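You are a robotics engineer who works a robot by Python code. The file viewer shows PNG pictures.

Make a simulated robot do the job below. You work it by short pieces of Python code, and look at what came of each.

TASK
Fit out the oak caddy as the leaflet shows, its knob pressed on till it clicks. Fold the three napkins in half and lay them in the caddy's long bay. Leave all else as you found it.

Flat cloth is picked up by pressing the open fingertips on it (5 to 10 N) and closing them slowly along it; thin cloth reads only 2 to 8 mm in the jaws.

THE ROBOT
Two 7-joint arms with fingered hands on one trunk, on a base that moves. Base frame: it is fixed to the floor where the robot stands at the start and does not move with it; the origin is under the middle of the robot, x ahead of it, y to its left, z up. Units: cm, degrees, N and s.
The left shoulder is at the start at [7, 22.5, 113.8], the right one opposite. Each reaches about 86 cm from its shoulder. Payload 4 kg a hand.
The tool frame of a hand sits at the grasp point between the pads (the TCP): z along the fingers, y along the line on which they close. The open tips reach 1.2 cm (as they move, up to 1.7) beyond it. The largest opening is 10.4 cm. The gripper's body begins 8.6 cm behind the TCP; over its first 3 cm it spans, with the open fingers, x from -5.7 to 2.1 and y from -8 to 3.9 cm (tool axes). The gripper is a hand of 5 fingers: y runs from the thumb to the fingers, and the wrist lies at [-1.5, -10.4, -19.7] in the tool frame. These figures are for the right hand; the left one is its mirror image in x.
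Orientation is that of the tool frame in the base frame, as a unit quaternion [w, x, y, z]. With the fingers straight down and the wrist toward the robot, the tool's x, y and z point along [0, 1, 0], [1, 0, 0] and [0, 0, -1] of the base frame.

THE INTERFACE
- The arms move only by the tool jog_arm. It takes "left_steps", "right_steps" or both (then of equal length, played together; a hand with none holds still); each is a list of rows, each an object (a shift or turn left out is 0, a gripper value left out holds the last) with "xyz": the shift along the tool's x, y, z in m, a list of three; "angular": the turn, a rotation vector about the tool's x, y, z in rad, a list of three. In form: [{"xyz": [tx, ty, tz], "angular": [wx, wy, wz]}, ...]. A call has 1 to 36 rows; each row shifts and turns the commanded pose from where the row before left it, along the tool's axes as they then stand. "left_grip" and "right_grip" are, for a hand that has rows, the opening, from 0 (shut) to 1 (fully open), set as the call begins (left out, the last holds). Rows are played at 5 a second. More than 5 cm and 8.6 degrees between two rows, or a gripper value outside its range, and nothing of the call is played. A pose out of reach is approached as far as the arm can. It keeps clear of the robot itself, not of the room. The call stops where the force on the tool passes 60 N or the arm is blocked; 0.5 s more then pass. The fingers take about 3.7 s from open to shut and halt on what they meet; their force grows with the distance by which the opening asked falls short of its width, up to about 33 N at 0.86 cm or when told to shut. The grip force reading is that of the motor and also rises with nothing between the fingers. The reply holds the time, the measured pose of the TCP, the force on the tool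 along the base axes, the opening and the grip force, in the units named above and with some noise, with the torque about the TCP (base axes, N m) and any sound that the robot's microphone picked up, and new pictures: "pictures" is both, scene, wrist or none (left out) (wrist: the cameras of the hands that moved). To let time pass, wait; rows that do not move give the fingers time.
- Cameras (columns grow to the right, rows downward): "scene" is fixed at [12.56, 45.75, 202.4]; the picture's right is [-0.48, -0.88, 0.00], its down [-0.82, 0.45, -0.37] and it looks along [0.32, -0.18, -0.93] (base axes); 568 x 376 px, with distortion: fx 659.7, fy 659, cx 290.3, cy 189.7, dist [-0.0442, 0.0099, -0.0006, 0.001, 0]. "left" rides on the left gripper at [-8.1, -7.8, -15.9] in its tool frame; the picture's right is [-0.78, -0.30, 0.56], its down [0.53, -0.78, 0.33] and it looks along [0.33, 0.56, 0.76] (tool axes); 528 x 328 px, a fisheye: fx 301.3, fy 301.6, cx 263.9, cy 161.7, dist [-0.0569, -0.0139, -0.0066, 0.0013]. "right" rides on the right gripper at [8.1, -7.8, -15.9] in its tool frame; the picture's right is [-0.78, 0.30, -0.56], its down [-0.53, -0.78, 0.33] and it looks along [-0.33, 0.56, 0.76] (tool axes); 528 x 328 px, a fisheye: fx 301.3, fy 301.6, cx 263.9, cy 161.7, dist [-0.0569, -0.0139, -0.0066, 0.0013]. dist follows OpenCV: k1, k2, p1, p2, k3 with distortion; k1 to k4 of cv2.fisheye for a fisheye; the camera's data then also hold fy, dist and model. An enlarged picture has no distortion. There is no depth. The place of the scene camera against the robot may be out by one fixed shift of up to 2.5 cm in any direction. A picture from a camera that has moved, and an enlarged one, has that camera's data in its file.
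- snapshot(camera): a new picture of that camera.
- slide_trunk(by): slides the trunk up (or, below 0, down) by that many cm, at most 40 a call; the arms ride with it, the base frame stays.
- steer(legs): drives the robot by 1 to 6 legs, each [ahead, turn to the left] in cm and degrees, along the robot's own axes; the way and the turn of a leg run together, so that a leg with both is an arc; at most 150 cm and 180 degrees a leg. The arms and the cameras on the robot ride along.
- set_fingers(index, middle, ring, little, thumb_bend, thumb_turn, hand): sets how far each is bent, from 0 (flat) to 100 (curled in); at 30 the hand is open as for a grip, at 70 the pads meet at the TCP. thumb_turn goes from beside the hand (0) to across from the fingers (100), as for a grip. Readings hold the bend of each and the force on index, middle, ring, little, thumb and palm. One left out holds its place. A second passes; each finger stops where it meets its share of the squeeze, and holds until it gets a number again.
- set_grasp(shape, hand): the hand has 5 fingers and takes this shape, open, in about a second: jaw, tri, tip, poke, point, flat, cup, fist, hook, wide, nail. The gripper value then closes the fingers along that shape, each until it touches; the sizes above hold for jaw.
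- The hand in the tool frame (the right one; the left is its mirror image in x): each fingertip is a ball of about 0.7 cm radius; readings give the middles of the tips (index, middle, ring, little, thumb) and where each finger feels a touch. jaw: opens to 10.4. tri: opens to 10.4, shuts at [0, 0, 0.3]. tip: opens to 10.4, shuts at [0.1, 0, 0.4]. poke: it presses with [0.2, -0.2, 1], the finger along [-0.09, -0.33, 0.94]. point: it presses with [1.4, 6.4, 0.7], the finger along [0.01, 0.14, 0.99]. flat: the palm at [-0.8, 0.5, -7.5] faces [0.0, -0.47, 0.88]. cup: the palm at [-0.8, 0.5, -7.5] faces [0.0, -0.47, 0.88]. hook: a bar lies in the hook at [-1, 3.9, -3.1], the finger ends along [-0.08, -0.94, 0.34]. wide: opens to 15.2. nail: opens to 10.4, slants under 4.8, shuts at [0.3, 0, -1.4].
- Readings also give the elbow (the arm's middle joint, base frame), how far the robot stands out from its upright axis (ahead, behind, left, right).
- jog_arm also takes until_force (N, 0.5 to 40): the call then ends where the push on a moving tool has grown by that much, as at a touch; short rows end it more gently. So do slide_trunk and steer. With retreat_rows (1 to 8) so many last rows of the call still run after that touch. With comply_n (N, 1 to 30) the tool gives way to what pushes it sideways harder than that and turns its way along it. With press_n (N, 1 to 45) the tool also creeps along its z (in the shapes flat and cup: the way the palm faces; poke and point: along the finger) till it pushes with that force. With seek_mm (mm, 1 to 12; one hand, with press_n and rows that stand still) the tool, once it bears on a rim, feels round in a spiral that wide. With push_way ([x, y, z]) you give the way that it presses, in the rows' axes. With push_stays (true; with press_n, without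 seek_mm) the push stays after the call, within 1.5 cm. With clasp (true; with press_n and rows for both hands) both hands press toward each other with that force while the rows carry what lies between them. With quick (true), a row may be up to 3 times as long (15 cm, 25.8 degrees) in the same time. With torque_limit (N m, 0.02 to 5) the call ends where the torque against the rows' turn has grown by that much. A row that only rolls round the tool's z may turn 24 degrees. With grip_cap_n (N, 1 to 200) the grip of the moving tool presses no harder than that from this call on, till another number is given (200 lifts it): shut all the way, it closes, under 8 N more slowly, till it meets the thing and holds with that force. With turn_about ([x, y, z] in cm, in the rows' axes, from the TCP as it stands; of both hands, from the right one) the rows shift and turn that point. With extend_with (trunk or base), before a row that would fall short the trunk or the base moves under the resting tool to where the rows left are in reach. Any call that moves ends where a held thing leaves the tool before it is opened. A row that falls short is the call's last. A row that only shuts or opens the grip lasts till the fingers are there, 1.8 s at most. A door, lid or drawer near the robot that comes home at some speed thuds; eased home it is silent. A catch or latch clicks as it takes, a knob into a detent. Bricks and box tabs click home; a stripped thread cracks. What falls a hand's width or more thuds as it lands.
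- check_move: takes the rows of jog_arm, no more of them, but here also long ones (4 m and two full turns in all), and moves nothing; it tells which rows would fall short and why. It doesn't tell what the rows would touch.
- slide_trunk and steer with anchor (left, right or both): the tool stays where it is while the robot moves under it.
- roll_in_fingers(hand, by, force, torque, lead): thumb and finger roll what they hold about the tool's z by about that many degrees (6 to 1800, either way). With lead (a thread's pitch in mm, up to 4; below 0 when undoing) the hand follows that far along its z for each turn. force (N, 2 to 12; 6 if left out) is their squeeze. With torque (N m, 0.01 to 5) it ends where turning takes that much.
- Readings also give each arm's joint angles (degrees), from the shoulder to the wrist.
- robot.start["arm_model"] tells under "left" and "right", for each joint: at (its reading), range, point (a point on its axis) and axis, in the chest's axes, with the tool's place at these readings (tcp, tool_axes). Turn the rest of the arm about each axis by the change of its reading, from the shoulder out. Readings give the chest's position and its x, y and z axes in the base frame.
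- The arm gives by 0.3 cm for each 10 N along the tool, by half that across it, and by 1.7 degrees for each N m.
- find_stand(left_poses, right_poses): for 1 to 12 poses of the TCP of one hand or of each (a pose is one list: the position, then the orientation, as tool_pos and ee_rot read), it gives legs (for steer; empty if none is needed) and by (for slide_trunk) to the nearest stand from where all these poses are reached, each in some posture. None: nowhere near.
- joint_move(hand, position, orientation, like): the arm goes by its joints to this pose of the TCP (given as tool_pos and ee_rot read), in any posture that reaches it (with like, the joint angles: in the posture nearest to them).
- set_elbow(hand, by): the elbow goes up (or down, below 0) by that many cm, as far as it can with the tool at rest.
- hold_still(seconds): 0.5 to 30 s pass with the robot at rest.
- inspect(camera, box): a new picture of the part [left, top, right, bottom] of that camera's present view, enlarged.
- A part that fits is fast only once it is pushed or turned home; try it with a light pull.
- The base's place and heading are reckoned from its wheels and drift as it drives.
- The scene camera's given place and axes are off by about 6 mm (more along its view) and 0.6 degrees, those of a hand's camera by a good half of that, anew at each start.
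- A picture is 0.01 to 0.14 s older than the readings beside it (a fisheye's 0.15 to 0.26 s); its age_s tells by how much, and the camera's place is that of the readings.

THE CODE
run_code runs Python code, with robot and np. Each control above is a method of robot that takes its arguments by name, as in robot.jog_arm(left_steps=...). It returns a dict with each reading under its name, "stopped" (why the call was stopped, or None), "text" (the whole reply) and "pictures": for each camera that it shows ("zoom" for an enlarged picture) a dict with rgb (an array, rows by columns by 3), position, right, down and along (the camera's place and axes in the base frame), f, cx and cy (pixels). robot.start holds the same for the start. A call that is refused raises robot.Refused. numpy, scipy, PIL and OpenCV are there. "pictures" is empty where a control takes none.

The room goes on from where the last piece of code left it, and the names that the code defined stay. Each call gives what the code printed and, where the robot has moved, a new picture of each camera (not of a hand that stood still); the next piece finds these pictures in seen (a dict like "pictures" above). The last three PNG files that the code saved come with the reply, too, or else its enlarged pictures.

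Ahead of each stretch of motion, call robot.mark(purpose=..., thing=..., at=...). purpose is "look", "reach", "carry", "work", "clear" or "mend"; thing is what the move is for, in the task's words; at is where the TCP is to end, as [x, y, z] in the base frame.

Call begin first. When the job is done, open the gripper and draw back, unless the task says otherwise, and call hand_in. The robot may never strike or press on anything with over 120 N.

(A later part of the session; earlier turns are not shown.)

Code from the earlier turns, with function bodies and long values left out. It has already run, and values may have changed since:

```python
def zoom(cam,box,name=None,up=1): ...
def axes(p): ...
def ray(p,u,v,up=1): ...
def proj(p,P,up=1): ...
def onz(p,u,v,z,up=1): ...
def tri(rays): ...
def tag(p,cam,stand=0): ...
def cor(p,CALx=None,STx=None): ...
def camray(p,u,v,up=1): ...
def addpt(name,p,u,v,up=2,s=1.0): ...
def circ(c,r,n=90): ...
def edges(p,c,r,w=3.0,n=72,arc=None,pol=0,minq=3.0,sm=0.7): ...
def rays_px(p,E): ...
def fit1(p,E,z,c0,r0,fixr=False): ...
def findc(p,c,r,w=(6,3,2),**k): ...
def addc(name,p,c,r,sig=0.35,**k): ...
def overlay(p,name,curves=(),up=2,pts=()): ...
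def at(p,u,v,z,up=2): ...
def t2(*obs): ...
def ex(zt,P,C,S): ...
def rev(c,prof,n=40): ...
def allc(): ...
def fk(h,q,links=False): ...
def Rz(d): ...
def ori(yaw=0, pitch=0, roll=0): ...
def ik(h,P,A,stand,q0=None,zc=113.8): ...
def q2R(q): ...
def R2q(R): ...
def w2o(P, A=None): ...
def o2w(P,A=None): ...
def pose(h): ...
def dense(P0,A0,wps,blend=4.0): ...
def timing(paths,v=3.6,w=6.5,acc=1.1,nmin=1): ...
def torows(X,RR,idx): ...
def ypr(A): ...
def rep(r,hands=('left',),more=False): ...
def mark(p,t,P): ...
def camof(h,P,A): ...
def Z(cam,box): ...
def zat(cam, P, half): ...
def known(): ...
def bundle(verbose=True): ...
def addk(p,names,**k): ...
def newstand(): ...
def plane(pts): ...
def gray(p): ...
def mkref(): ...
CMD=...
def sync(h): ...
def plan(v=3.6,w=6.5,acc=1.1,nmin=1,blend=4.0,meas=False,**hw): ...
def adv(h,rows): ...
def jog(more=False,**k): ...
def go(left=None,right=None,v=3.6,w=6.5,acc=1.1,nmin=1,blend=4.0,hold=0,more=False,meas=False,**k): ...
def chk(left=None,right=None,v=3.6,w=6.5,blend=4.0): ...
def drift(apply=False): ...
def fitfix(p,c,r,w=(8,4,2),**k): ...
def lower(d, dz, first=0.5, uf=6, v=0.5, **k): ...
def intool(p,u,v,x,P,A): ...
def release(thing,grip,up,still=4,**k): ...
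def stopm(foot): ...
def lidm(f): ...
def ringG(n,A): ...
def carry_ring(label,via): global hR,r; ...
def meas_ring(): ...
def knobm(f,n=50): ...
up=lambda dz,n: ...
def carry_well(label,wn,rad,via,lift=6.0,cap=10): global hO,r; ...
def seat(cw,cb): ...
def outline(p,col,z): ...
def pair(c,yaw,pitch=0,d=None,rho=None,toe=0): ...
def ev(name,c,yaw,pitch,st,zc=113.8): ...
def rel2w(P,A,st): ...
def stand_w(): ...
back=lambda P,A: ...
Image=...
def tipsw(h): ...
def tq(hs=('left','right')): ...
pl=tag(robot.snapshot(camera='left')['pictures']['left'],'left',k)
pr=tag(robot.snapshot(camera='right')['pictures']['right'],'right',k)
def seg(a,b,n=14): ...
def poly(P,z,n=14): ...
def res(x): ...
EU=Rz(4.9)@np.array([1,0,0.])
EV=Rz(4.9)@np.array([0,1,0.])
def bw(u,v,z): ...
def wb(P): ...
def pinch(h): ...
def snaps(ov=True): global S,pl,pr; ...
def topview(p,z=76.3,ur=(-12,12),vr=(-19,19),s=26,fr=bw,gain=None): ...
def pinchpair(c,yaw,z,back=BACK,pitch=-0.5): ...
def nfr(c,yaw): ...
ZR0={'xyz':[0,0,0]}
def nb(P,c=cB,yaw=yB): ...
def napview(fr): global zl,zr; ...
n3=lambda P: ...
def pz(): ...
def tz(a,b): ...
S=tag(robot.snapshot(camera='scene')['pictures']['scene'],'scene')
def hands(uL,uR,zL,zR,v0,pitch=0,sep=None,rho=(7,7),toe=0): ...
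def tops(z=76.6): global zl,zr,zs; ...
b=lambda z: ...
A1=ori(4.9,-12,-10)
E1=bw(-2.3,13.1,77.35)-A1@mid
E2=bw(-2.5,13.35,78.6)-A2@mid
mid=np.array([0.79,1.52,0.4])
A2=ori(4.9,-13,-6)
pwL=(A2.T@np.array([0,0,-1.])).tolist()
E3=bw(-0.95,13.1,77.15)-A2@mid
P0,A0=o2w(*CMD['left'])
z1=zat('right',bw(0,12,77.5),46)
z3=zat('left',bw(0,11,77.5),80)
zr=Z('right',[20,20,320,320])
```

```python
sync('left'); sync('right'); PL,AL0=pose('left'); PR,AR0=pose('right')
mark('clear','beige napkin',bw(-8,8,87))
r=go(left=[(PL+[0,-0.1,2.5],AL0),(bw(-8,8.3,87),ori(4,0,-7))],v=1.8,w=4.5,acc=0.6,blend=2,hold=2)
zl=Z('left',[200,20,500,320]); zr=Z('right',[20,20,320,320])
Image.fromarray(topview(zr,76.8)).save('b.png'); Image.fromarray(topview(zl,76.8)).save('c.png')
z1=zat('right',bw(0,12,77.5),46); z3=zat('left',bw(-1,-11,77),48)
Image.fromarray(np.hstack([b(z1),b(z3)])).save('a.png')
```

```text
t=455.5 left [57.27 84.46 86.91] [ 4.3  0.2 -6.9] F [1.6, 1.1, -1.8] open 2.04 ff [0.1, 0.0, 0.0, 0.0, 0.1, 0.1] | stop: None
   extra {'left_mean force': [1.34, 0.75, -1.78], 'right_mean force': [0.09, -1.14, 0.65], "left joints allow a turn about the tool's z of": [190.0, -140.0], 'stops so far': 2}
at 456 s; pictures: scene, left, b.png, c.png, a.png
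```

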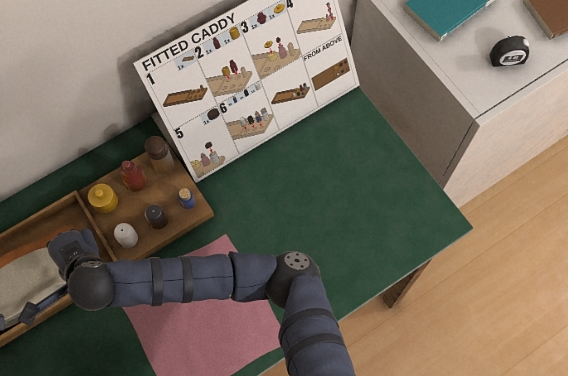

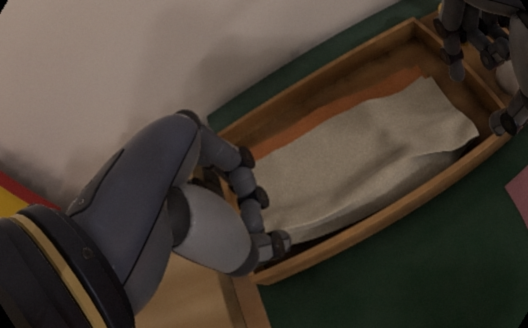

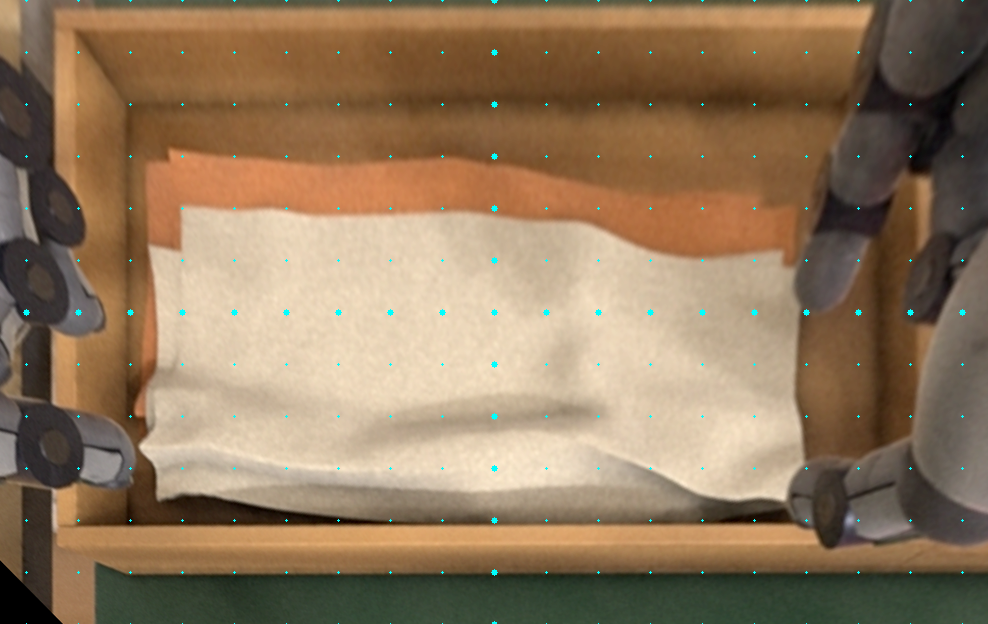

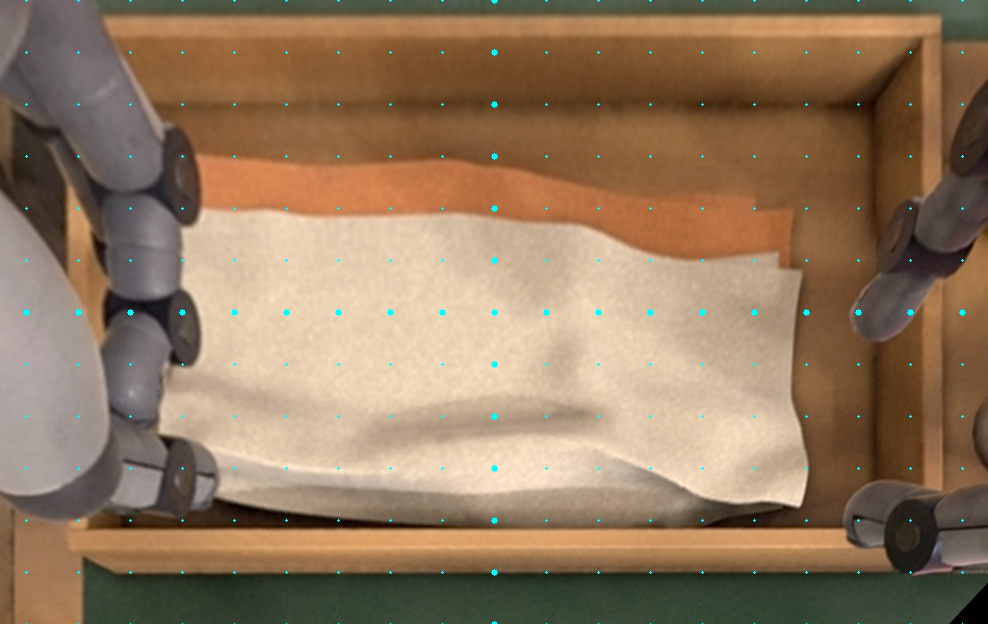

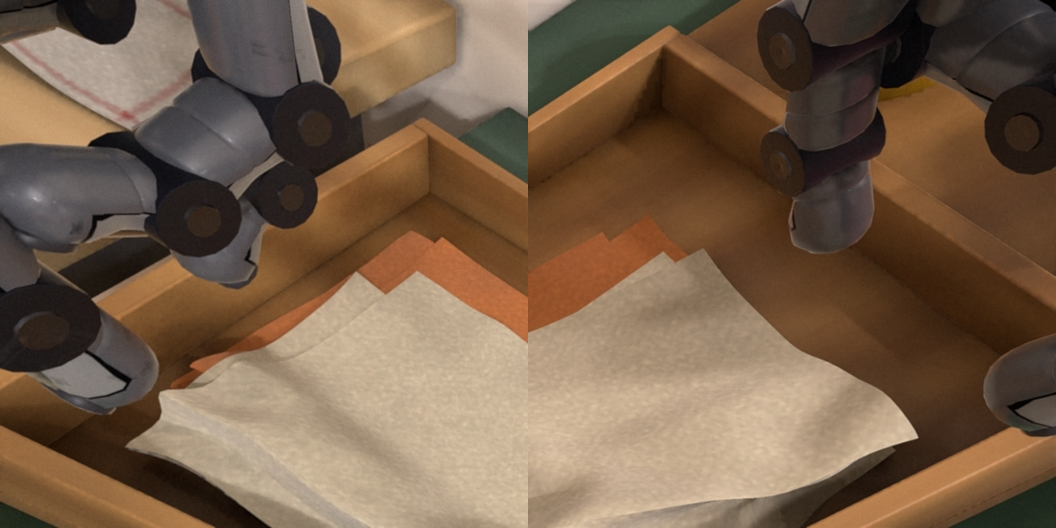

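```python
sync('left'); sync('right')
cP=np.array([41.6,51.1]); yP=2.5; fP=nfr(cP,yP); npk=lambda P: nb(P,cP,yP)
(HL,_),(HR,_)=pair(np.r_[cP,82.0],yP,0,9.0,7); AL=ori(yP,0.9,-7); AR=ori(yP,-0.2,7)
PL,AL0=pose('left'); PR,AR0=pose('right')
Lw=[(HL+[3,5,4],AL),(HL,AL)]; Rw=[(HR+[3,5,4],AR),(HR,AR)]
chk(left=Lw,right=Rw,v=3.6)
mark('reach','pink napkin',(HL+HR)/2)
r=go(left=Lw,right=Rw,v=3.6,acc=0.9,hold=2,left_grip=0.45,right_grip=0.46,more=True); tq()
snaps(); napview(fP)
Image.fromarray(np.hstack([topview(pl,75.2,(-16,16),(-16,16),18,fP),topview(pr,75.2,(-16,16),(-16,16),18,fP)])).save('b.png')
Image.fromarray(topview(S,75.2,(-16,16),(-16,16),18,fP)).save('a.png')
```

```text
12 rows: ['every row is in reach', 'left fingertips at the last pose, as now bent (base frame): [[40.4, 59.8, 85.2], [43.5, 60.8, 81.6], [41.1, 63.0, 87.3], [40.8, 64.2, 87.7], [40.1, 59.7, 81.7]]']
t=458.6 left [41.07 60.15 82.11] [ 2.2  0.5 -7. ] F [3.1, -1.8, -1.1] open 4.66 ff [0.0, 0.1, 0.0, 0.1, 0.1, 0.1] | stop: None
   tips [[-0.87, 3.02, 0.4], [0.93, 3.21, 0.35], [2.53, -0.67, -5.49], [3.7, -0.88, -6.09], [0.05, -3.24, 0.26]] bend [52.0, 52.0, 95.0, 96.0, 54.0, 100.0] q [47.8, 11.2, -76.7, 117.1, 14.1, -101.9, 84.4] elb [30.2, 93.0, 92.0] chest [0.11, 64.37, 113.69]
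t=458.6 right [41.97 42.12 81.96] [ 2.3 -0.3  7.1] F [0.1, 0.2, 0.7] open 4.73 ff [0.0, 0.0, 0.0, 0.0, 0.0, 0.0] | stop: None
   tips [[0.05, 3.1, 0.42], [-0.87, -0.38, -4.72], [-2.56, -0.69, -5.47], [-3.65, -0.84, -6.24], [-0.07, -3.18, 0.29]] bend [51.0, 93.0, 95.0, 96.0, 52.0, 100.0] q [28.7, 73.9, -52.6, 136.3, 32.4, -62.8, 70.5] elb [16.1, 11.4, 104.9] chest [0.11, 64.37, 113.69]
   extra {'left_mean force': [2.72, -1.77, -1.09], 'right_mean force': [0.02, 0.33, 0.64], "left joints allow a turn about the tool's z of": [260.0, -20.0], "right joints allow a turn about the tool's z of": [100.0, -230.0], 'stops so far': 2}
    left torque [0.24, 0.55, 0.12] meanF [2.72, -1.77, -1.09] gripF 0.1
    right torque [-0.18, 0.14, -0.03] meanF [0.02, 0.33, 0.64] gripF 0.0
at 459 s; pictures: scene, right, left, c.png, b.png, a.png
```

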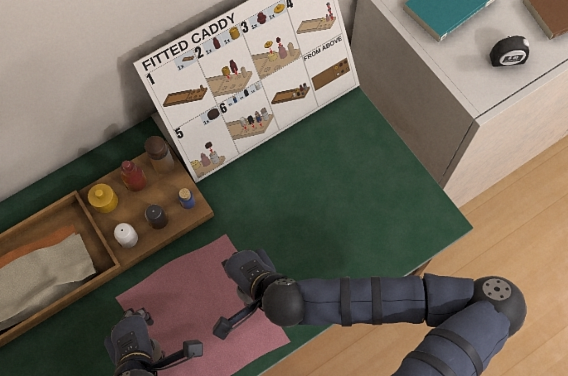

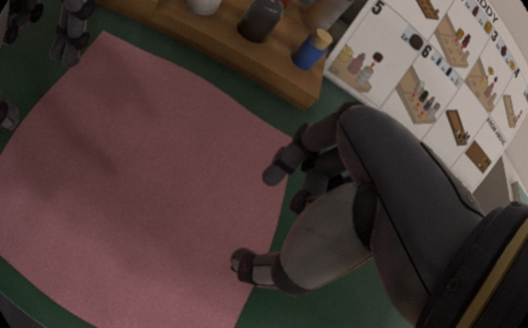

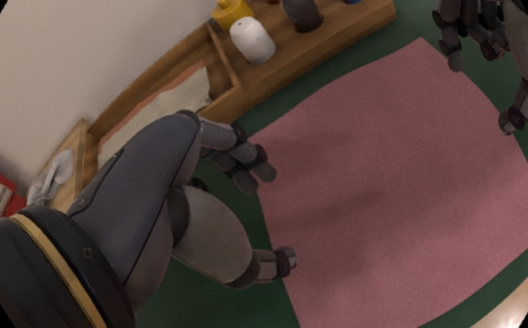

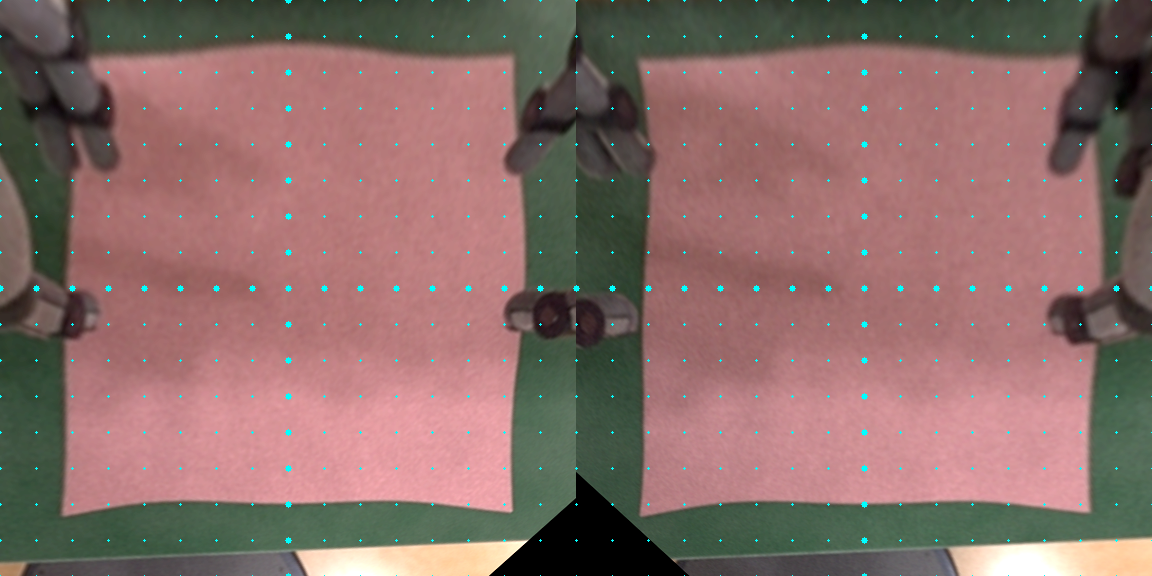

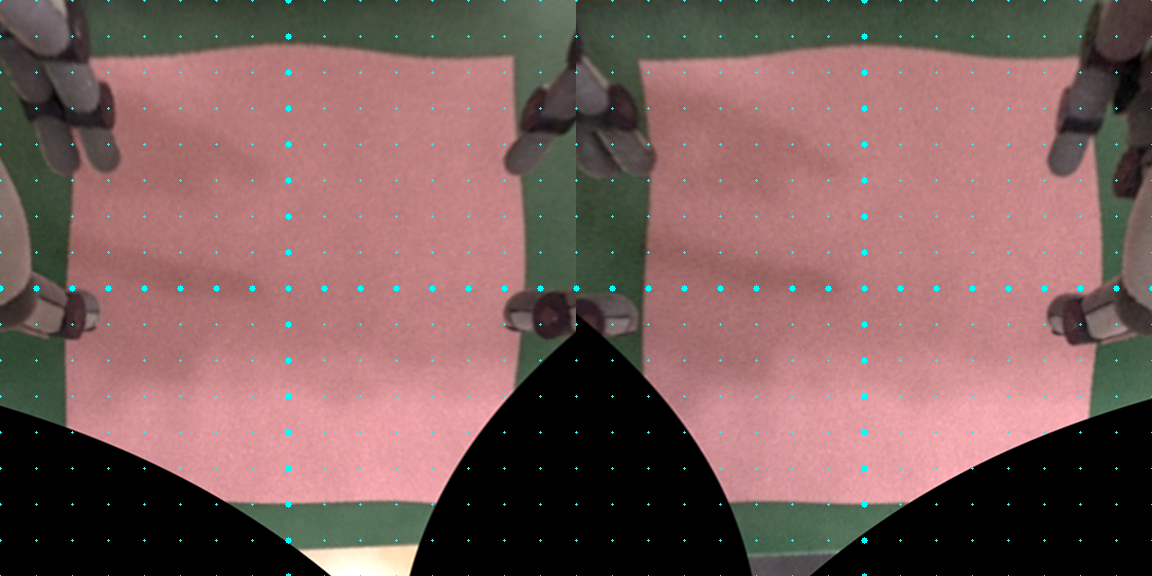

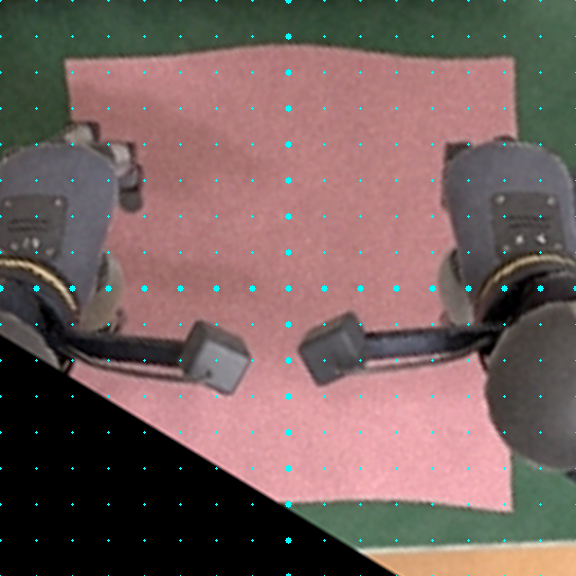

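```python
TL=fP(0.4,8.45,76.6); TR=fP(0.45,-9.55,76.55)
mark('reach','pink napkin',(TL+TR)/2)
r=go(left=[(TL,AL)],right=[(TR,AR)],v=1.5,acc=0.5); tq()
r=go(left=[(TL-[0,0,0.35],AL)],right=[(TR-[0,0,0.35],AR)],v=0.3,nmin=1,hold=4,press_n=8,more=True); tq()
print([npk(t) for t in tipsw('left')[[0,1,4]]],[npk(t) for t in tipsw('right')[[0,4]]])
```

```text
t=460.5 left [41.46 59.57 76.75] [ 2.2  0.5 -7. ] F [2.0, -0.9, 1.5] open 4.66 ff [0.0, 0.0, 0.1, 0.1, 0.1, 0.1] | stop: None
t=460.5 right [42.41 41.62 76.5 ] [ 2.3 -0.3  7.1] F [0.9, 0.2, 0.7] open 4.73 ff [0.1, 0.0, 0.0, 0.0, 0.0, 0.0] | stop: None
   extra {"left joints allow a turn about the tool's z of": [80.0, -30.0], "right joints allow a turn about the tool's z of": [110.0, -30.0], 'stops so far': 2}
    left torque [0.12, 0.45, 0.0] meanF None gripF 0.0
    right torque [-0.07, 0.12, 0.11] meanF None gripF 0.0
t=462.2 left [41.51 59.49 76.22] [ 2.2  0.8 -7.1] F [-0.4, 0.3, 8.9] open 4.79 ff [0.0, 4.5, 0.0, 0.0, 0.0, 0.1] | stop: None
   tips [[-0.87, 3.02, 0.4], [0.87, 3.05, 0.27], [2.53, -0.67, -5.49], [3.7, -0.88, -6.09], [0.15, -3.28, 0.27]] bend [52.0, 52.0, 95.0, 96.0, 51.0, 100.0] q [43.9, 11.8, -81.2, 110.1, 8.7, -92.9, 86.1] elb [28.5, 93.3, 90.4] chest [-0.05, 64.41, 113.77]
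t=462.2 right [42.4  41.65 76.24] [ 2.4 -0.   7.1] F [0.1, -1.2, 7.7] open 4.52 ff [0.1, 0.0, 0.0, 0.1, 0.3, 0.0] | stop: None
   tips [[0.05, 3.1, 0.42], [-0.87, -0.38, -4.72], [-2.56, -0.69, -5.47], [-3.65, -0.84, -6.24], [0.0, -3.15, 0.39]] bend [51.0, 93.0, 95.0, 96.0, 54.0, 100.0] q [22.8, 70.3, -55.5, 129.1, 23.2, -56.2, 71.7] elb [15.8, 12.1, 102.5] chest [-0.05, 64.41, 113.77]
   extra {'left_mean force': [-0.23, 0.21, 7.17], 'left_touch': [None, [1.3, 2.89, 1.14], None, None, None], 'right_mean force': [0.09, -0.73, 8.24], 'right_touch': [None, None, None, None, [-0.6, -3.32, 1.22]], "left joints allow a turn about the tool's z of": [80.0, -80.0], "right joints allow a turn about the tool's z of": [110.0, -30.0], 'stops so far': 2}
    left torque [0.22, 0.11, 0.04] meanF [-0.23, 0.21, 7.17] gripF 0.1
    right torque [-0.07, 0.26, 0.11] meanF [0.09, -0.73, 8.24] gripF 0.1
[array([ 3.29,  7.46, 75.97]), array([ 3.32,  9.2 , 75.89]), array([-3.  ,  8.51, 75.89])] [array([ 3.48, -9.38, 75.83]), array([-2.76, -9.42, 75.85])]
at 462 s; pictures: scene, right, left
```

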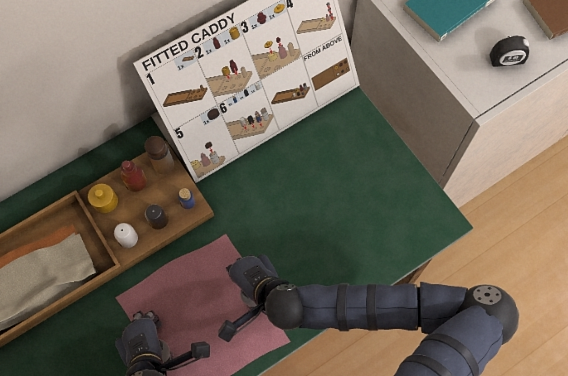

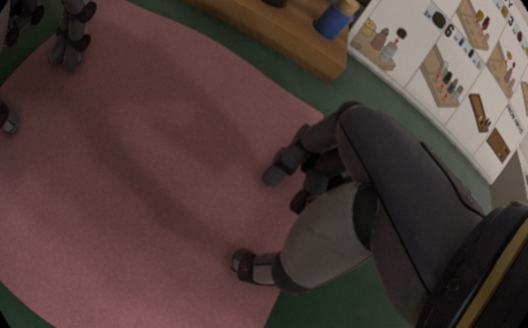

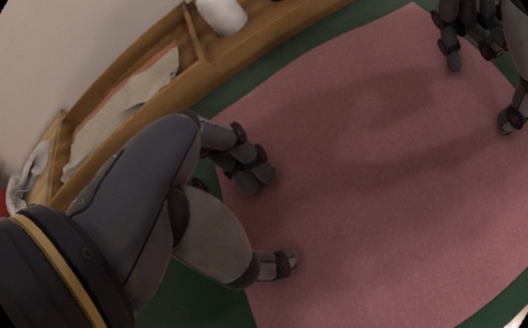

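```python
mark('work','pink napkin',(TL+TR)/2)
stR=[{'xyz':[0,0,0],'angular':[np.radians(0.3),0,0]}]+[ZR0]*4
r=jog(True,left_steps=[ZR0]*5,right_steps=stR,press_n=8,left_grip=0.27,right_grip=0.27,grip_cap_n=15); tq()
print([npk(t) for t in tipsw('left')[[0,1,4]]],[npk(t) for t in tipsw('right')[[0,4]]])
pz(); napview(fP)
```

```text
t=463.8 left [41.49 59.47 76.19] [ 2.2  0.6 -7.1] F [0.7, 0.5, -0.4] open 2.11 ff [0.0, 0.0, 0.1, 0.1, 0.0, 0.1] | stop: stopped in row 5 (right hand): the held thing left the tool; the commanded pose is now the measured one
   tips [[-0.71, 0.92, 0.08], [0.87, 1.16, 0.07], [2.52, -0.63, -6.01], [3.48, -0.85, -6.58], [-0.17, -0.26, -0.31]] bend [71.0, 70.0, 98.0, 100.0, 65.0, 100.0] q [43.9, 11.7, -81.1, 110.1, 8.9, -93.2, 86.0] elb [28.5, 93.2, 90.4] chest [0.03, 64.41, 113.77]
t=463.8 right [42.51 41.77 76.17] [2.5 0.1 7.2] F [0.0, 1.2, 6.4] open 2.48 ff [0.1, 0.0, 0.0, 0.0, 0.2, 0.0] | stop: stopped in row 5 (right hand): the held thing left the tool; the commanded pose is now the measured one
   tips [[0.05, 1.78, 0.36], [-0.93, -0.48, -4.81], [-2.5, -0.68, -5.61], [-3.65, -0.84, -6.24], [0.06, -2.11, 0.26]] bend [61.0, 94.0, 95.0, 96.0, 59.0, 100.0] q [22.8, 70.1, -55.5, 129.0, 23.2, -56.2, 71.6] elb [15.9, 12.19, 102.4] chest [0.03, 64.41, 113.77]
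   extra {'left_mean force': [-1.21, 0.05, 8.36], 'right_mean force': [-1.21, -0.34, 6.42], "left joints allow a turn about the tool's z of": [80.0, -30.0], "right joints allow a turn about the tool's z of": [110.0, -30.0], 'stops so far': 2, 'stopped in row 5 (right hand)': 'the held thing left the tool; the commanded pose is now the measured one'}
    left torque [0.1, 0.16, 0.1] meanF [-1.21, 0.05, 8.36] gripF 15.2
    right torque [-0.2, -0.15, 0.08] meanF [-1.21, -0.34, 6.42] gripF 0.1
[array([ 1.16,  7.65, 76.21]), array([ 1.41,  9.22, 76.03]), array([-0.01,  8.24, 76.52])] [array([ 2.28, -9.26, 75.82]), array([-1.62, -9.27, 75.92])]
at 465 s; pictures: scene, right, left, b.png, c.png
```

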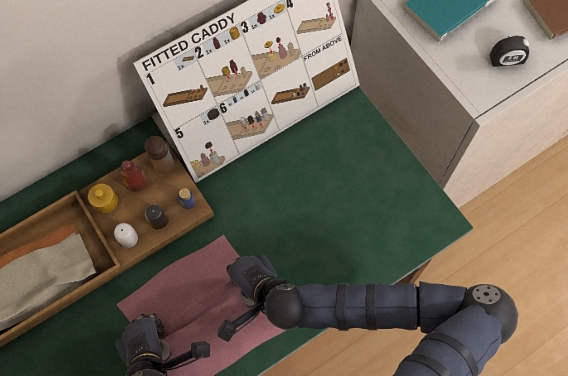

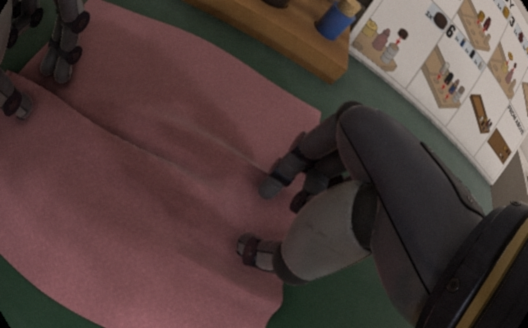

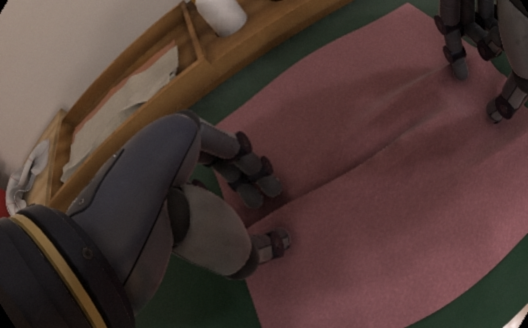

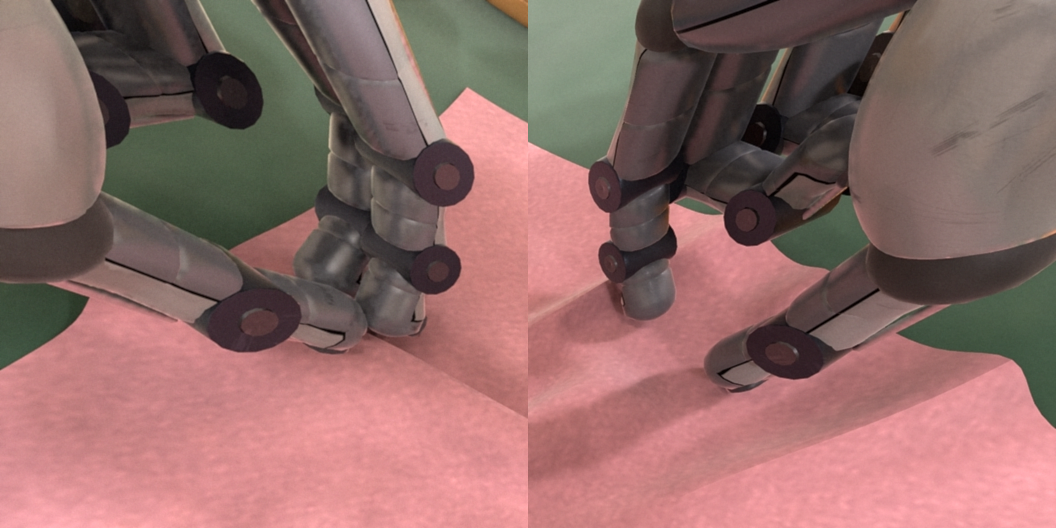

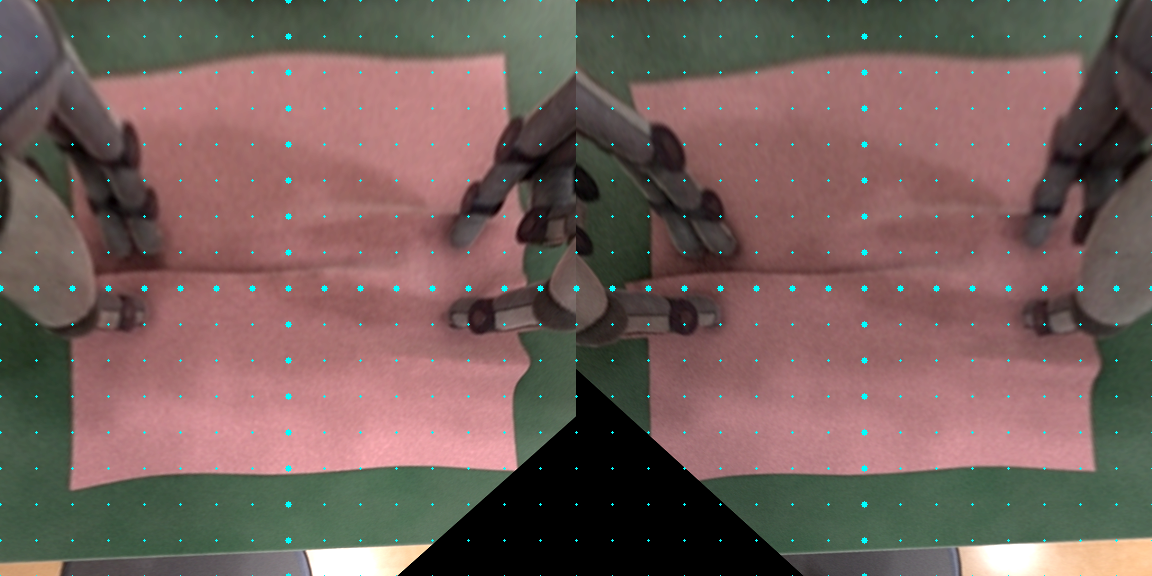

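```python
r=rep(robot.hold_still(seconds=0.5),('left','right'),True); sync('left'); sync('right')
print([npk(t) for t in tipsw('left')[[0,1,4]]],[npk(t) for t in tipsw('right')[[0,4]]])
pz()
```

```text
t=465.0 left [41.47 59.44 76.26] [ 2.2  0.6 -7.1] F [-0.3, -0.1, 2.2] open 2.79 ff [0.0, 1.4, 0.0, 0.0, 0.0, 0.0] | stop: None
   tips [[-0.9, 2.1, 0.4], [0.92, 2.07, 0.37], [2.51, -0.67, -5.48], [3.59, -0.83, -6.19], [-0.01, -2.19, 0.28]] bend [59.0, 59.0, 95.0, 96.0, 59.0, 100.0] q [43.9, 11.7, -81.1, 110.1, 8.8, -93.3, 86.0] elb [28.5, 93.2, 90.4] chest [0.02, 64.4, 113.77]
t=465.0 right [42.47 41.74 76.21] [2.5 0.1 7.2] F [-0.4, 0.5, 5.3] open 2.79 ff [0.1, 0.1, 0.1, 0.0, 0.1, 0.0] | stop: None
   tips [[0.06, 2.01, 0.46], [-0.88, -0.4, -4.71], [-2.51, -0.68, -5.51], [-3.71, -0.82, -6.22], [0.06, -2.11, 0.26]] bend [59.0, 93.0, 95.0, 96.0, 59.0, 100.0] q [22.8, 70.2, -55.5, 129.1, 23.2, -56.2, 71.7] elb [15.9, 12.2, 102.5] chest [0.02, 64.4, 113.77]
   extra {'left_mean force': [-0.24, -0.15, 2.03], 'left_touch': [None, [1.3, 1.85, 1.2], None, None, None], 'right_mean force': [-0.42, 0.56, 5.26], 'stops so far': 2}
[array([ 2.32,  7.39, 76.  ]), array([ 2.3,  9.2, 75.8]), array([-1.96,  8.3 , 75.96])] [array([ 2.47, -9.27, 75.76]), array([-1.66, -9.3 , 75.96])]
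at 465 s; pictures: scene, b.png
```

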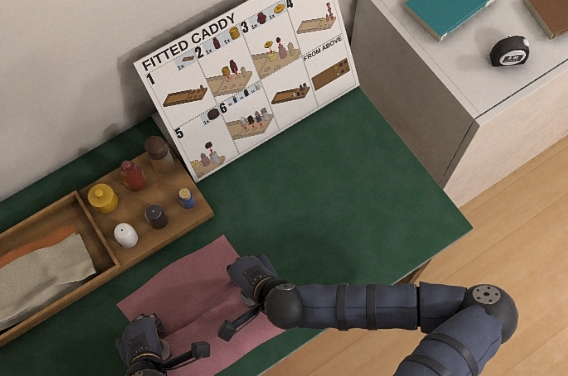

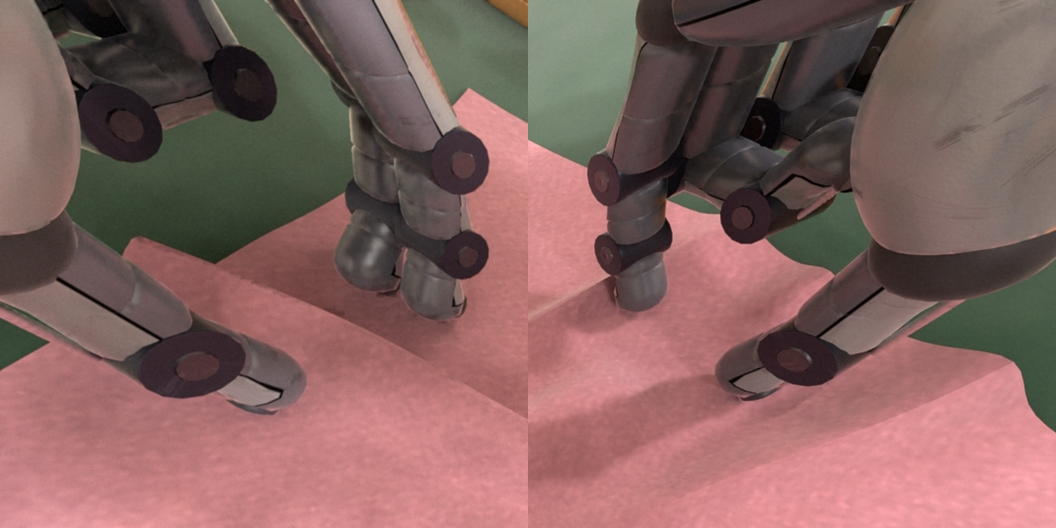

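```python
r=jog(True,left_steps=[ZR0]*8,press_n=7,left_grip=0.0,grip_cap_n=14); tq(('left',))
print([npk(t) for t in tipsw('left')[[0,1,4]]])
sync('left'); sync('right'); PL,AL0=pose('left'); PR,AR0=pose('right')
mark('carry','pink napkin',np.r_[PL[:2],79.3])
TR=fP(0.9,-9.55,76.55)
r=go(left=[(np.r_[PL[:2],77.7],AL),(np.r_[PL[:2],79.3],AL)],right=[(PR+[0,0,1.4],AR),(TR+[0,0,1.6],AR)],v=0.7,acc=0.4,blend=0.6,hold=3,more=True); tq()
pz(); napview(fP)
```

```text
t=468.6 left [41.53 59.26 76.17] [ 2.1  0.8 -7.2] F [0.5, -1.7, 10.0] open 0.0 ff [0.0, 1.0, 0.0, 0.0, 0.0, 0.0] | stop: None
   tips [[-0.8, 0.04, 0.37], [1.03, 0.01, 0.28], [2.43, -0.4, -6.58], [3.75, -0.52, -7.09], [0.01, -0.93, 0.35]] bend [71.0, 72.0, 100.0, 100.0, 69.0, 100.0] q [43.7, 11.5, -81.1, 109.8, 8.5, -92.7, 85.9] elb [28.4, 93.1, 90.3] chest [-0.04, 64.39, 113.77]
   extra {'left_mean force': [2.64, -2.93, 6.78], 'left_touch': [None, [1.42, -0.12, 1.01], None, None, None], 'right_mean force': [-3.13, 0.93, 6.99], "left joints allow a turn about the tool's z of": [80.0, -80.0], 'stops so far': 2}
    left torque [0.08, 0.25, 0.16] meanF [2.64, -2.93, 6.78] gripF 13.9
[array([ 0.32,  7.31, 75.9 ]), array([ 0.3 ,  9.14, 75.76]), array([-0.65,  8.13, 75.81])]
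t=470.7 left [41.55 59.3  78.83] [ 2.2  0.6 -7.1] F [0.1, 1.5, 1.0] open 0.0 ff [0.0, 0.0, 0.0, 0.1, 0.0, 0.0] | stop: None
   tips [[-0.8, 0.05, 0.31], [0.83, 0.12, 0.26], [2.43, -0.4, -6.58], [3.75, -0.52, -7.09], [-0.07, -0.94, 0.35]] bend [70.0, 72.0, 100.0, 100.0, 69.0, 100.0] q [45.1, 10.8, -78.7, 112.5, 10.7, -97.0, 84.6] elb [29.1, 92.7, 90.9] chest [0.11, 64.36, 113.76]
t=470.7 right [42.96 41.47 77.75] [ 2.4 -0.7  6.7] F [-1.2, 0.2, -0.9] open 2.79 ff [0.0, 0.0, 0.0, 0.0, 0.1, 0.0] | stop: None
   tips [[-0.04, 2.2, 0.35], [-0.88, -0.4, -4.71], [-2.51, -0.68, -5.51], [-3.71, -0.82, -6.22], [0.1, -2.18, 0.31]] bend [58.0, 93.0, 95.0, 96.0, 59.0, 100.0] q [25.1, 70.9, -54.4, 130.0, 27.5, -58.3, 69.5] elb [16.2, 12.0, 103.1] chest [0.11, 64.36, 113.76]
   extra {'left_mean force': [0.11, 1.46, 1.02], 'right_mean force': [-1.16, 0.19, -0.86], "left joints allow a turn about the tool's z of": [250.0, -80.0], "right joints allow a turn about the tool's z of": [110.0, -40.0], 'stops so far': 2}
    left torque [-0.08, 0.08, -0.28] meanF [0.11, 1.46, 1.02] gripF 5.6
    right torque [-0.18, -0.34, 0.15] meanF [-1.16, 0.19, -0.86] gripF 0.1
at 471 s; pictures: scene, right, left, b.png, c.png
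```

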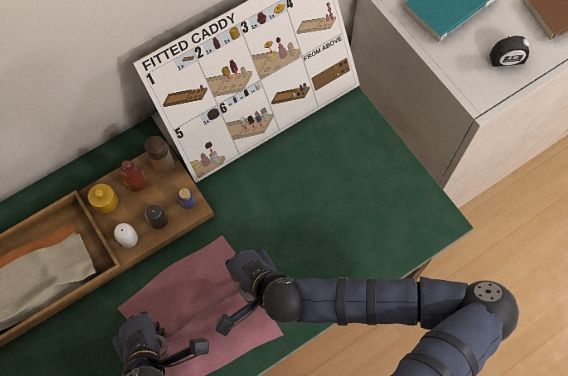

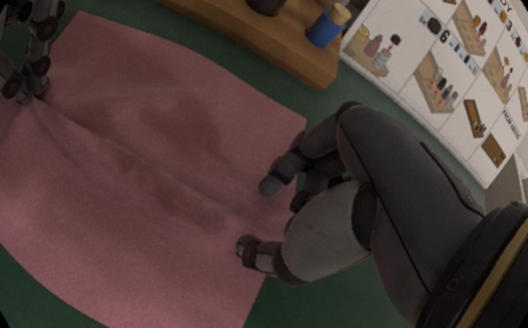

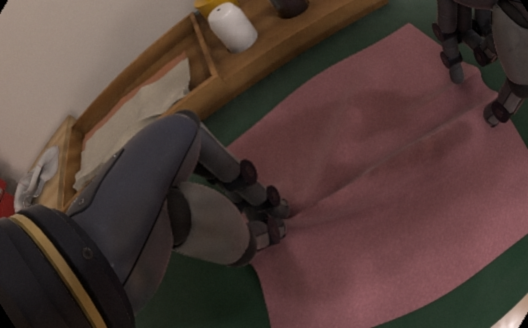

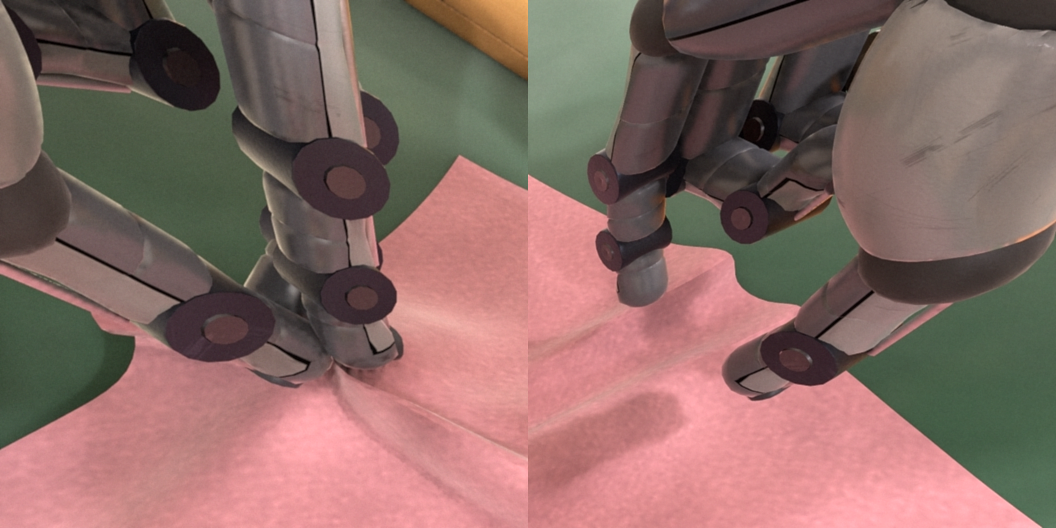

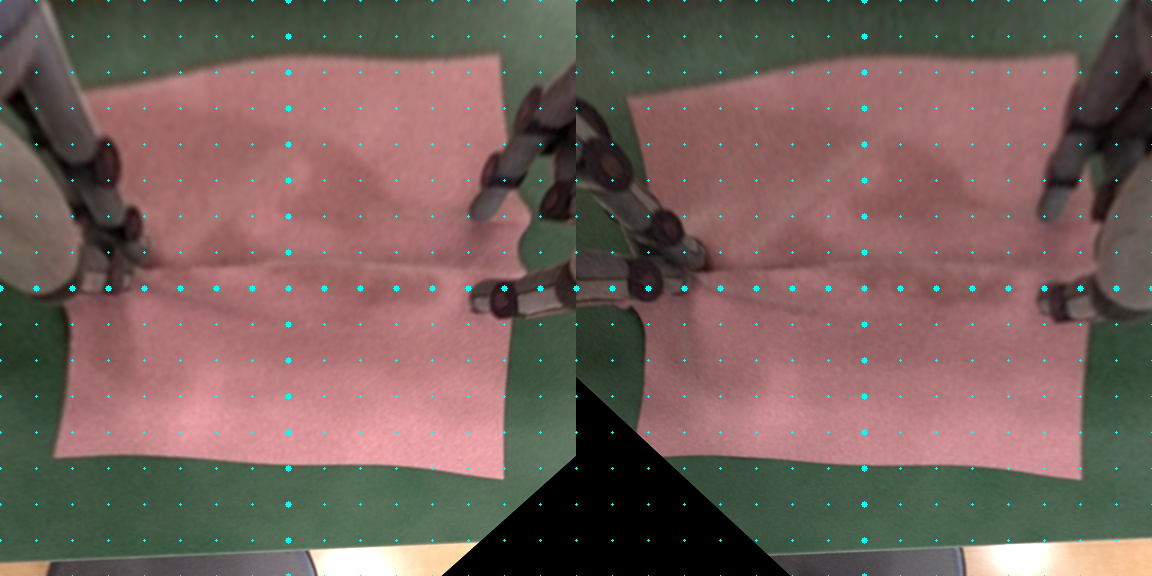

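```python
TR=fP(1.2,-9.3,76.5); AR=ori(yP,-0.3,7)
mark('reach','pink napkin',TR)
r=go(right=[(TR,AR)],v=0.35,nmin=5,hold=1,right_grip=0.41); tq(('right',))
r=go(right=[(TR-[0,0,0.3],AR)],v=0.3,nmin=1,hold=3,press_n=7.5,more=True); tq(('right',))
print([npk(t) for t in tipsw('right')[[0,4]]])
pz()
```

```text
t=472.4 right [43.29 41.75 76.24] [ 2.4 -0.8  6.9] F [-0.5, -0.7, 5.5] open 4.11 ff [0.0, 0.1, 0.0, 0.1, 0.1, 0.0] | stop: None
   extra {"right joints allow a turn about the tool's z of": [110.0, -40.0], 'stops so far': 2}
    right torque [-0.07, -0.19, 0.13] meanF None gripF 0.0
t=473.9 right [43.3  41.76 76.23] [ 2.5 -0.4  6.9] F [-1.5, -2.1, 8.2] open 4.15 ff [0.1, 0.1, 0.0, 0.0, 0.0, 0.1] | stop: None
   tips [[0.05, 2.78, 0.38], [-0.88, -0.4, -4.71], [-2.51, -0.68, -5.51], [-3.71, -0.82, -6.22], [-0.02, -2.95, 0.36]] bend [54.0, 93.0, 95.0, 96.0, 54.0, 100.0] q [23.9, 69.0, -55.0, 127.7, 25.1, -56.9, 69.7] elb [16.4, 12.5, 102.0] chest [0.02, 64.37, 113.77]
   extra {'left_mean force': [0.14, 1.42, 1.0], 'right_mean force': [-0.49, -1.8, 8.42], "right joints allow a turn about the tool's z of": [110.0, -40.0], 'stops so far': 2}
    right torque [0.09, -0.21, 0.21] meanF [-0.49, -1.8, 8.42] gripF 0.2
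[array([ 4.07, -9.32, 75.84]), array([-1.66, -9.39, 75.89])]
at 474 s; pictures: scene, right, b.png
```

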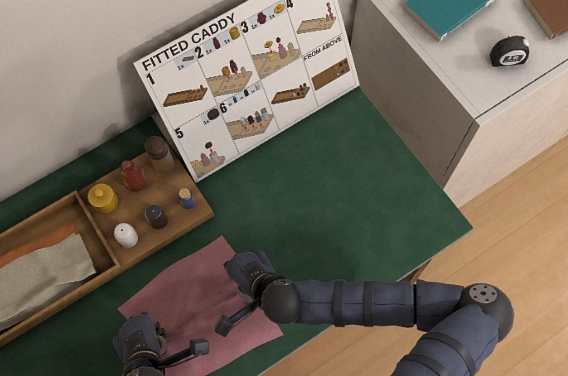

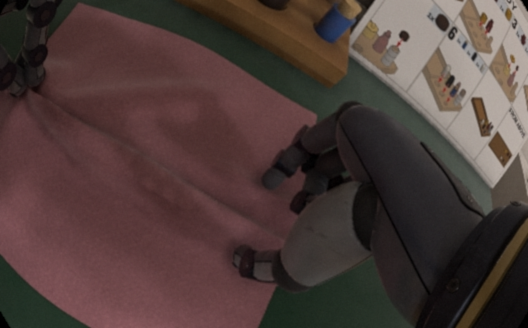

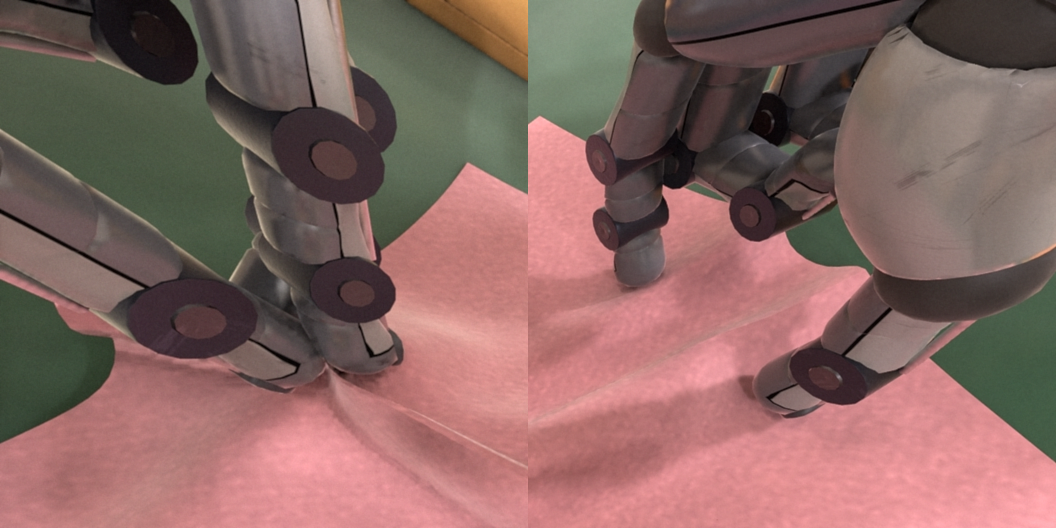

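```python
mark('work','pink napkin',TR)
r=jog(True,right_steps=[ZR0]*10,press_n=7.5,right_grip=0.0,grip_cap_n=18); tq(('right',))
print([npk(t) for t in tipsw('right')[[0,4]]])
pz(); napview(fP)
```

```text
t=478.2 right [43.23 41.81 76.15] [ 2.4 -0.9  7. ] F [-1.3, 0.0, 6.1] open 1.29 ff [0.1, 0.1, 0.0, 0.0, 0.0, 0.1] | stop: None
   tips [[0.21, 1.2, 0.2], [-0.83, -0.19, -5.91], [-2.51, -0.45, -6.64], [-3.74, -0.68, -7.07], [0.14, -0.08, 0.01]] bend [68.0, 100.0, 100.0, 100.0, 73.0, 100.0] q [23.9, 68.9, -55.0, 127.6, 25.5, -56.9, 69.4] elb [16.4, 12.5, 102.0] chest [0.04, 64.39, 113.76]
   extra {'left_mean force': [0.27, -0.29, 0.09], 'right_mean force': [-1.81, -0.42, 8.0], "right joints allow a turn about the tool's z of": [110.0, -40.0], 'stops so far': 2}
    right torque [0.12, -0.18, 0.02] meanF [-1.81, -0.42, 8.0] gripF 18.0
[array([ 2.41, -9.12, 75.96]), array([ 1.14, -9.22, 76.16])]
at 478 s; pictures: scene, right, b.png, c.png
```

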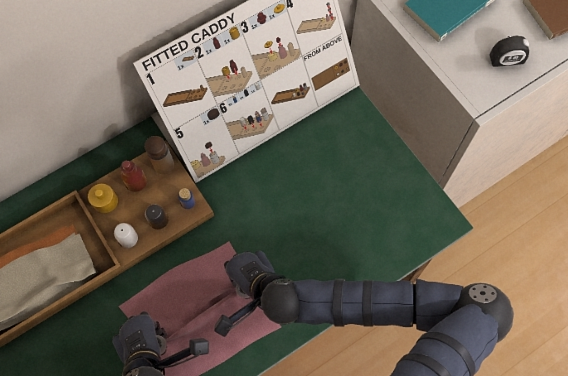

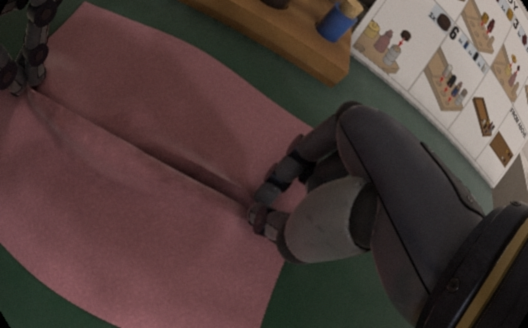

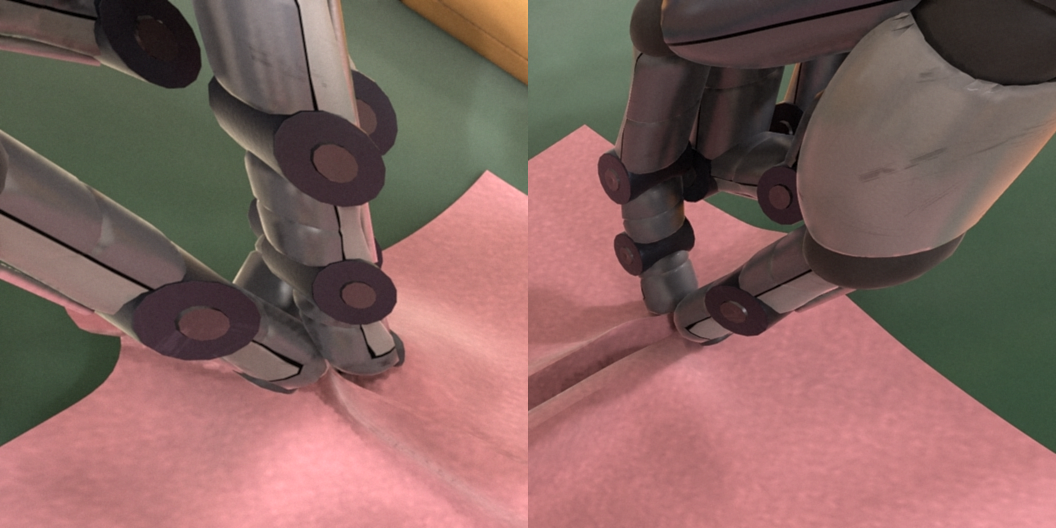

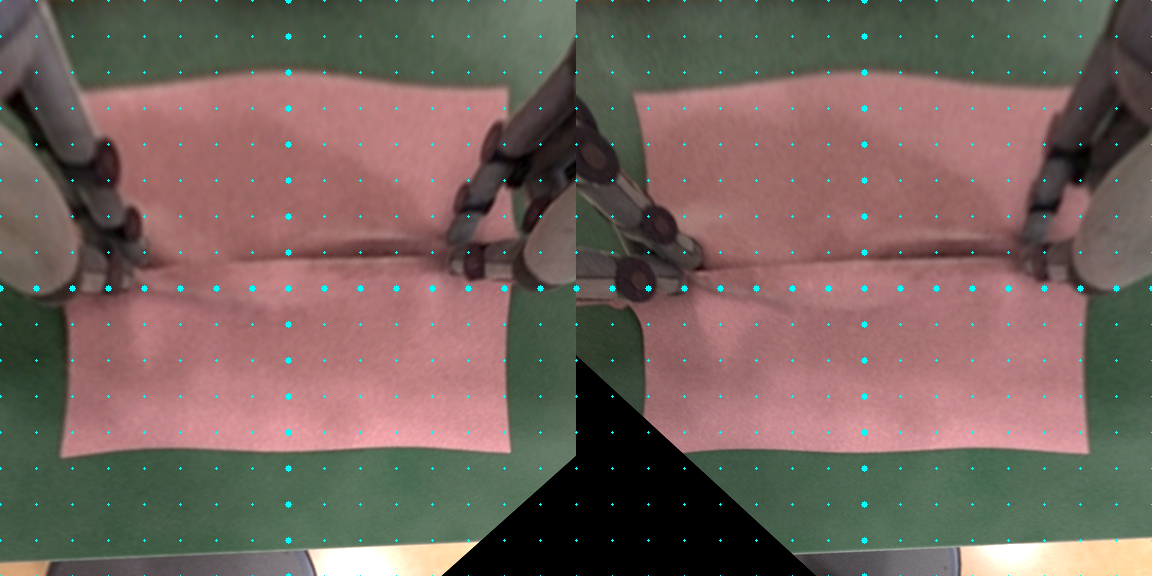

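```python
sync('right'); PR,AR0=pose('right')
mark('carry','pink napkin',np.r_[PR[:2],79.0])
r=go(right=[(np.r_[PR[:2],79.1]+[-0.5,0.15,0],AR)],v=0.8,acc=0.4,hold=3,more=True); tq()
print([npk(t) for t in tipsw('left')[[0,1,4]]],[npk(t) for t in tipsw('right')[[0,4]]])
pz(); napview(fP)
```

```text
t=479.8 right [42.67 41.94 78.77] [ 2.4 -0.6  6.7] F [1.4, 0.3, -1.4] open 0.65 ff [0.0, 0.0, 0.1, 0.1, 0.1, 0.0] | stop: stopped in row 7 (right hand): the held thing left the tool; the commanded pose is now the measured one
   tips [[0.04, 1.33, 0.43], [-0.84, -0.38, -5.03], [-2.5, -0.74, -5.93], [-3.65, -0.79, -6.37], [0.0, -0.09, 0.23]] bend [65.0, 95.0, 97.0, 98.0, 70.0, 100.0] q [25.4, 70.8, -53.4, 131.8, 28.2, -60.4, 69.6] elb [16.3, 12.0, 103.11] chest [0.09, 64.36, 113.76]
   extra {"right joints allow a turn about the tool's z of": [100.0, -230.0], 'stops so far': 2, 'stopped in row 7 (right hand)': 'the held thing left the tool; the commanded pose is now the measured one'}
    left torque [-0.08, -0.02, -0.21] meanF None gripF 6.6
    right torque [-0.01, 0.05, 0.07] meanF None gripF 0.0
[array([ 0.34,  7.36, 78.6 ]), array([ 0.42,  8.99, 78.45]), array([-0.64,  8.09, 78.46])] [array([ 1.99, -9.11, 78.33]), array([ 0.57, -9.16, 78.54])]
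at 480 s; pictures: scene, right, b.png, c.png
```

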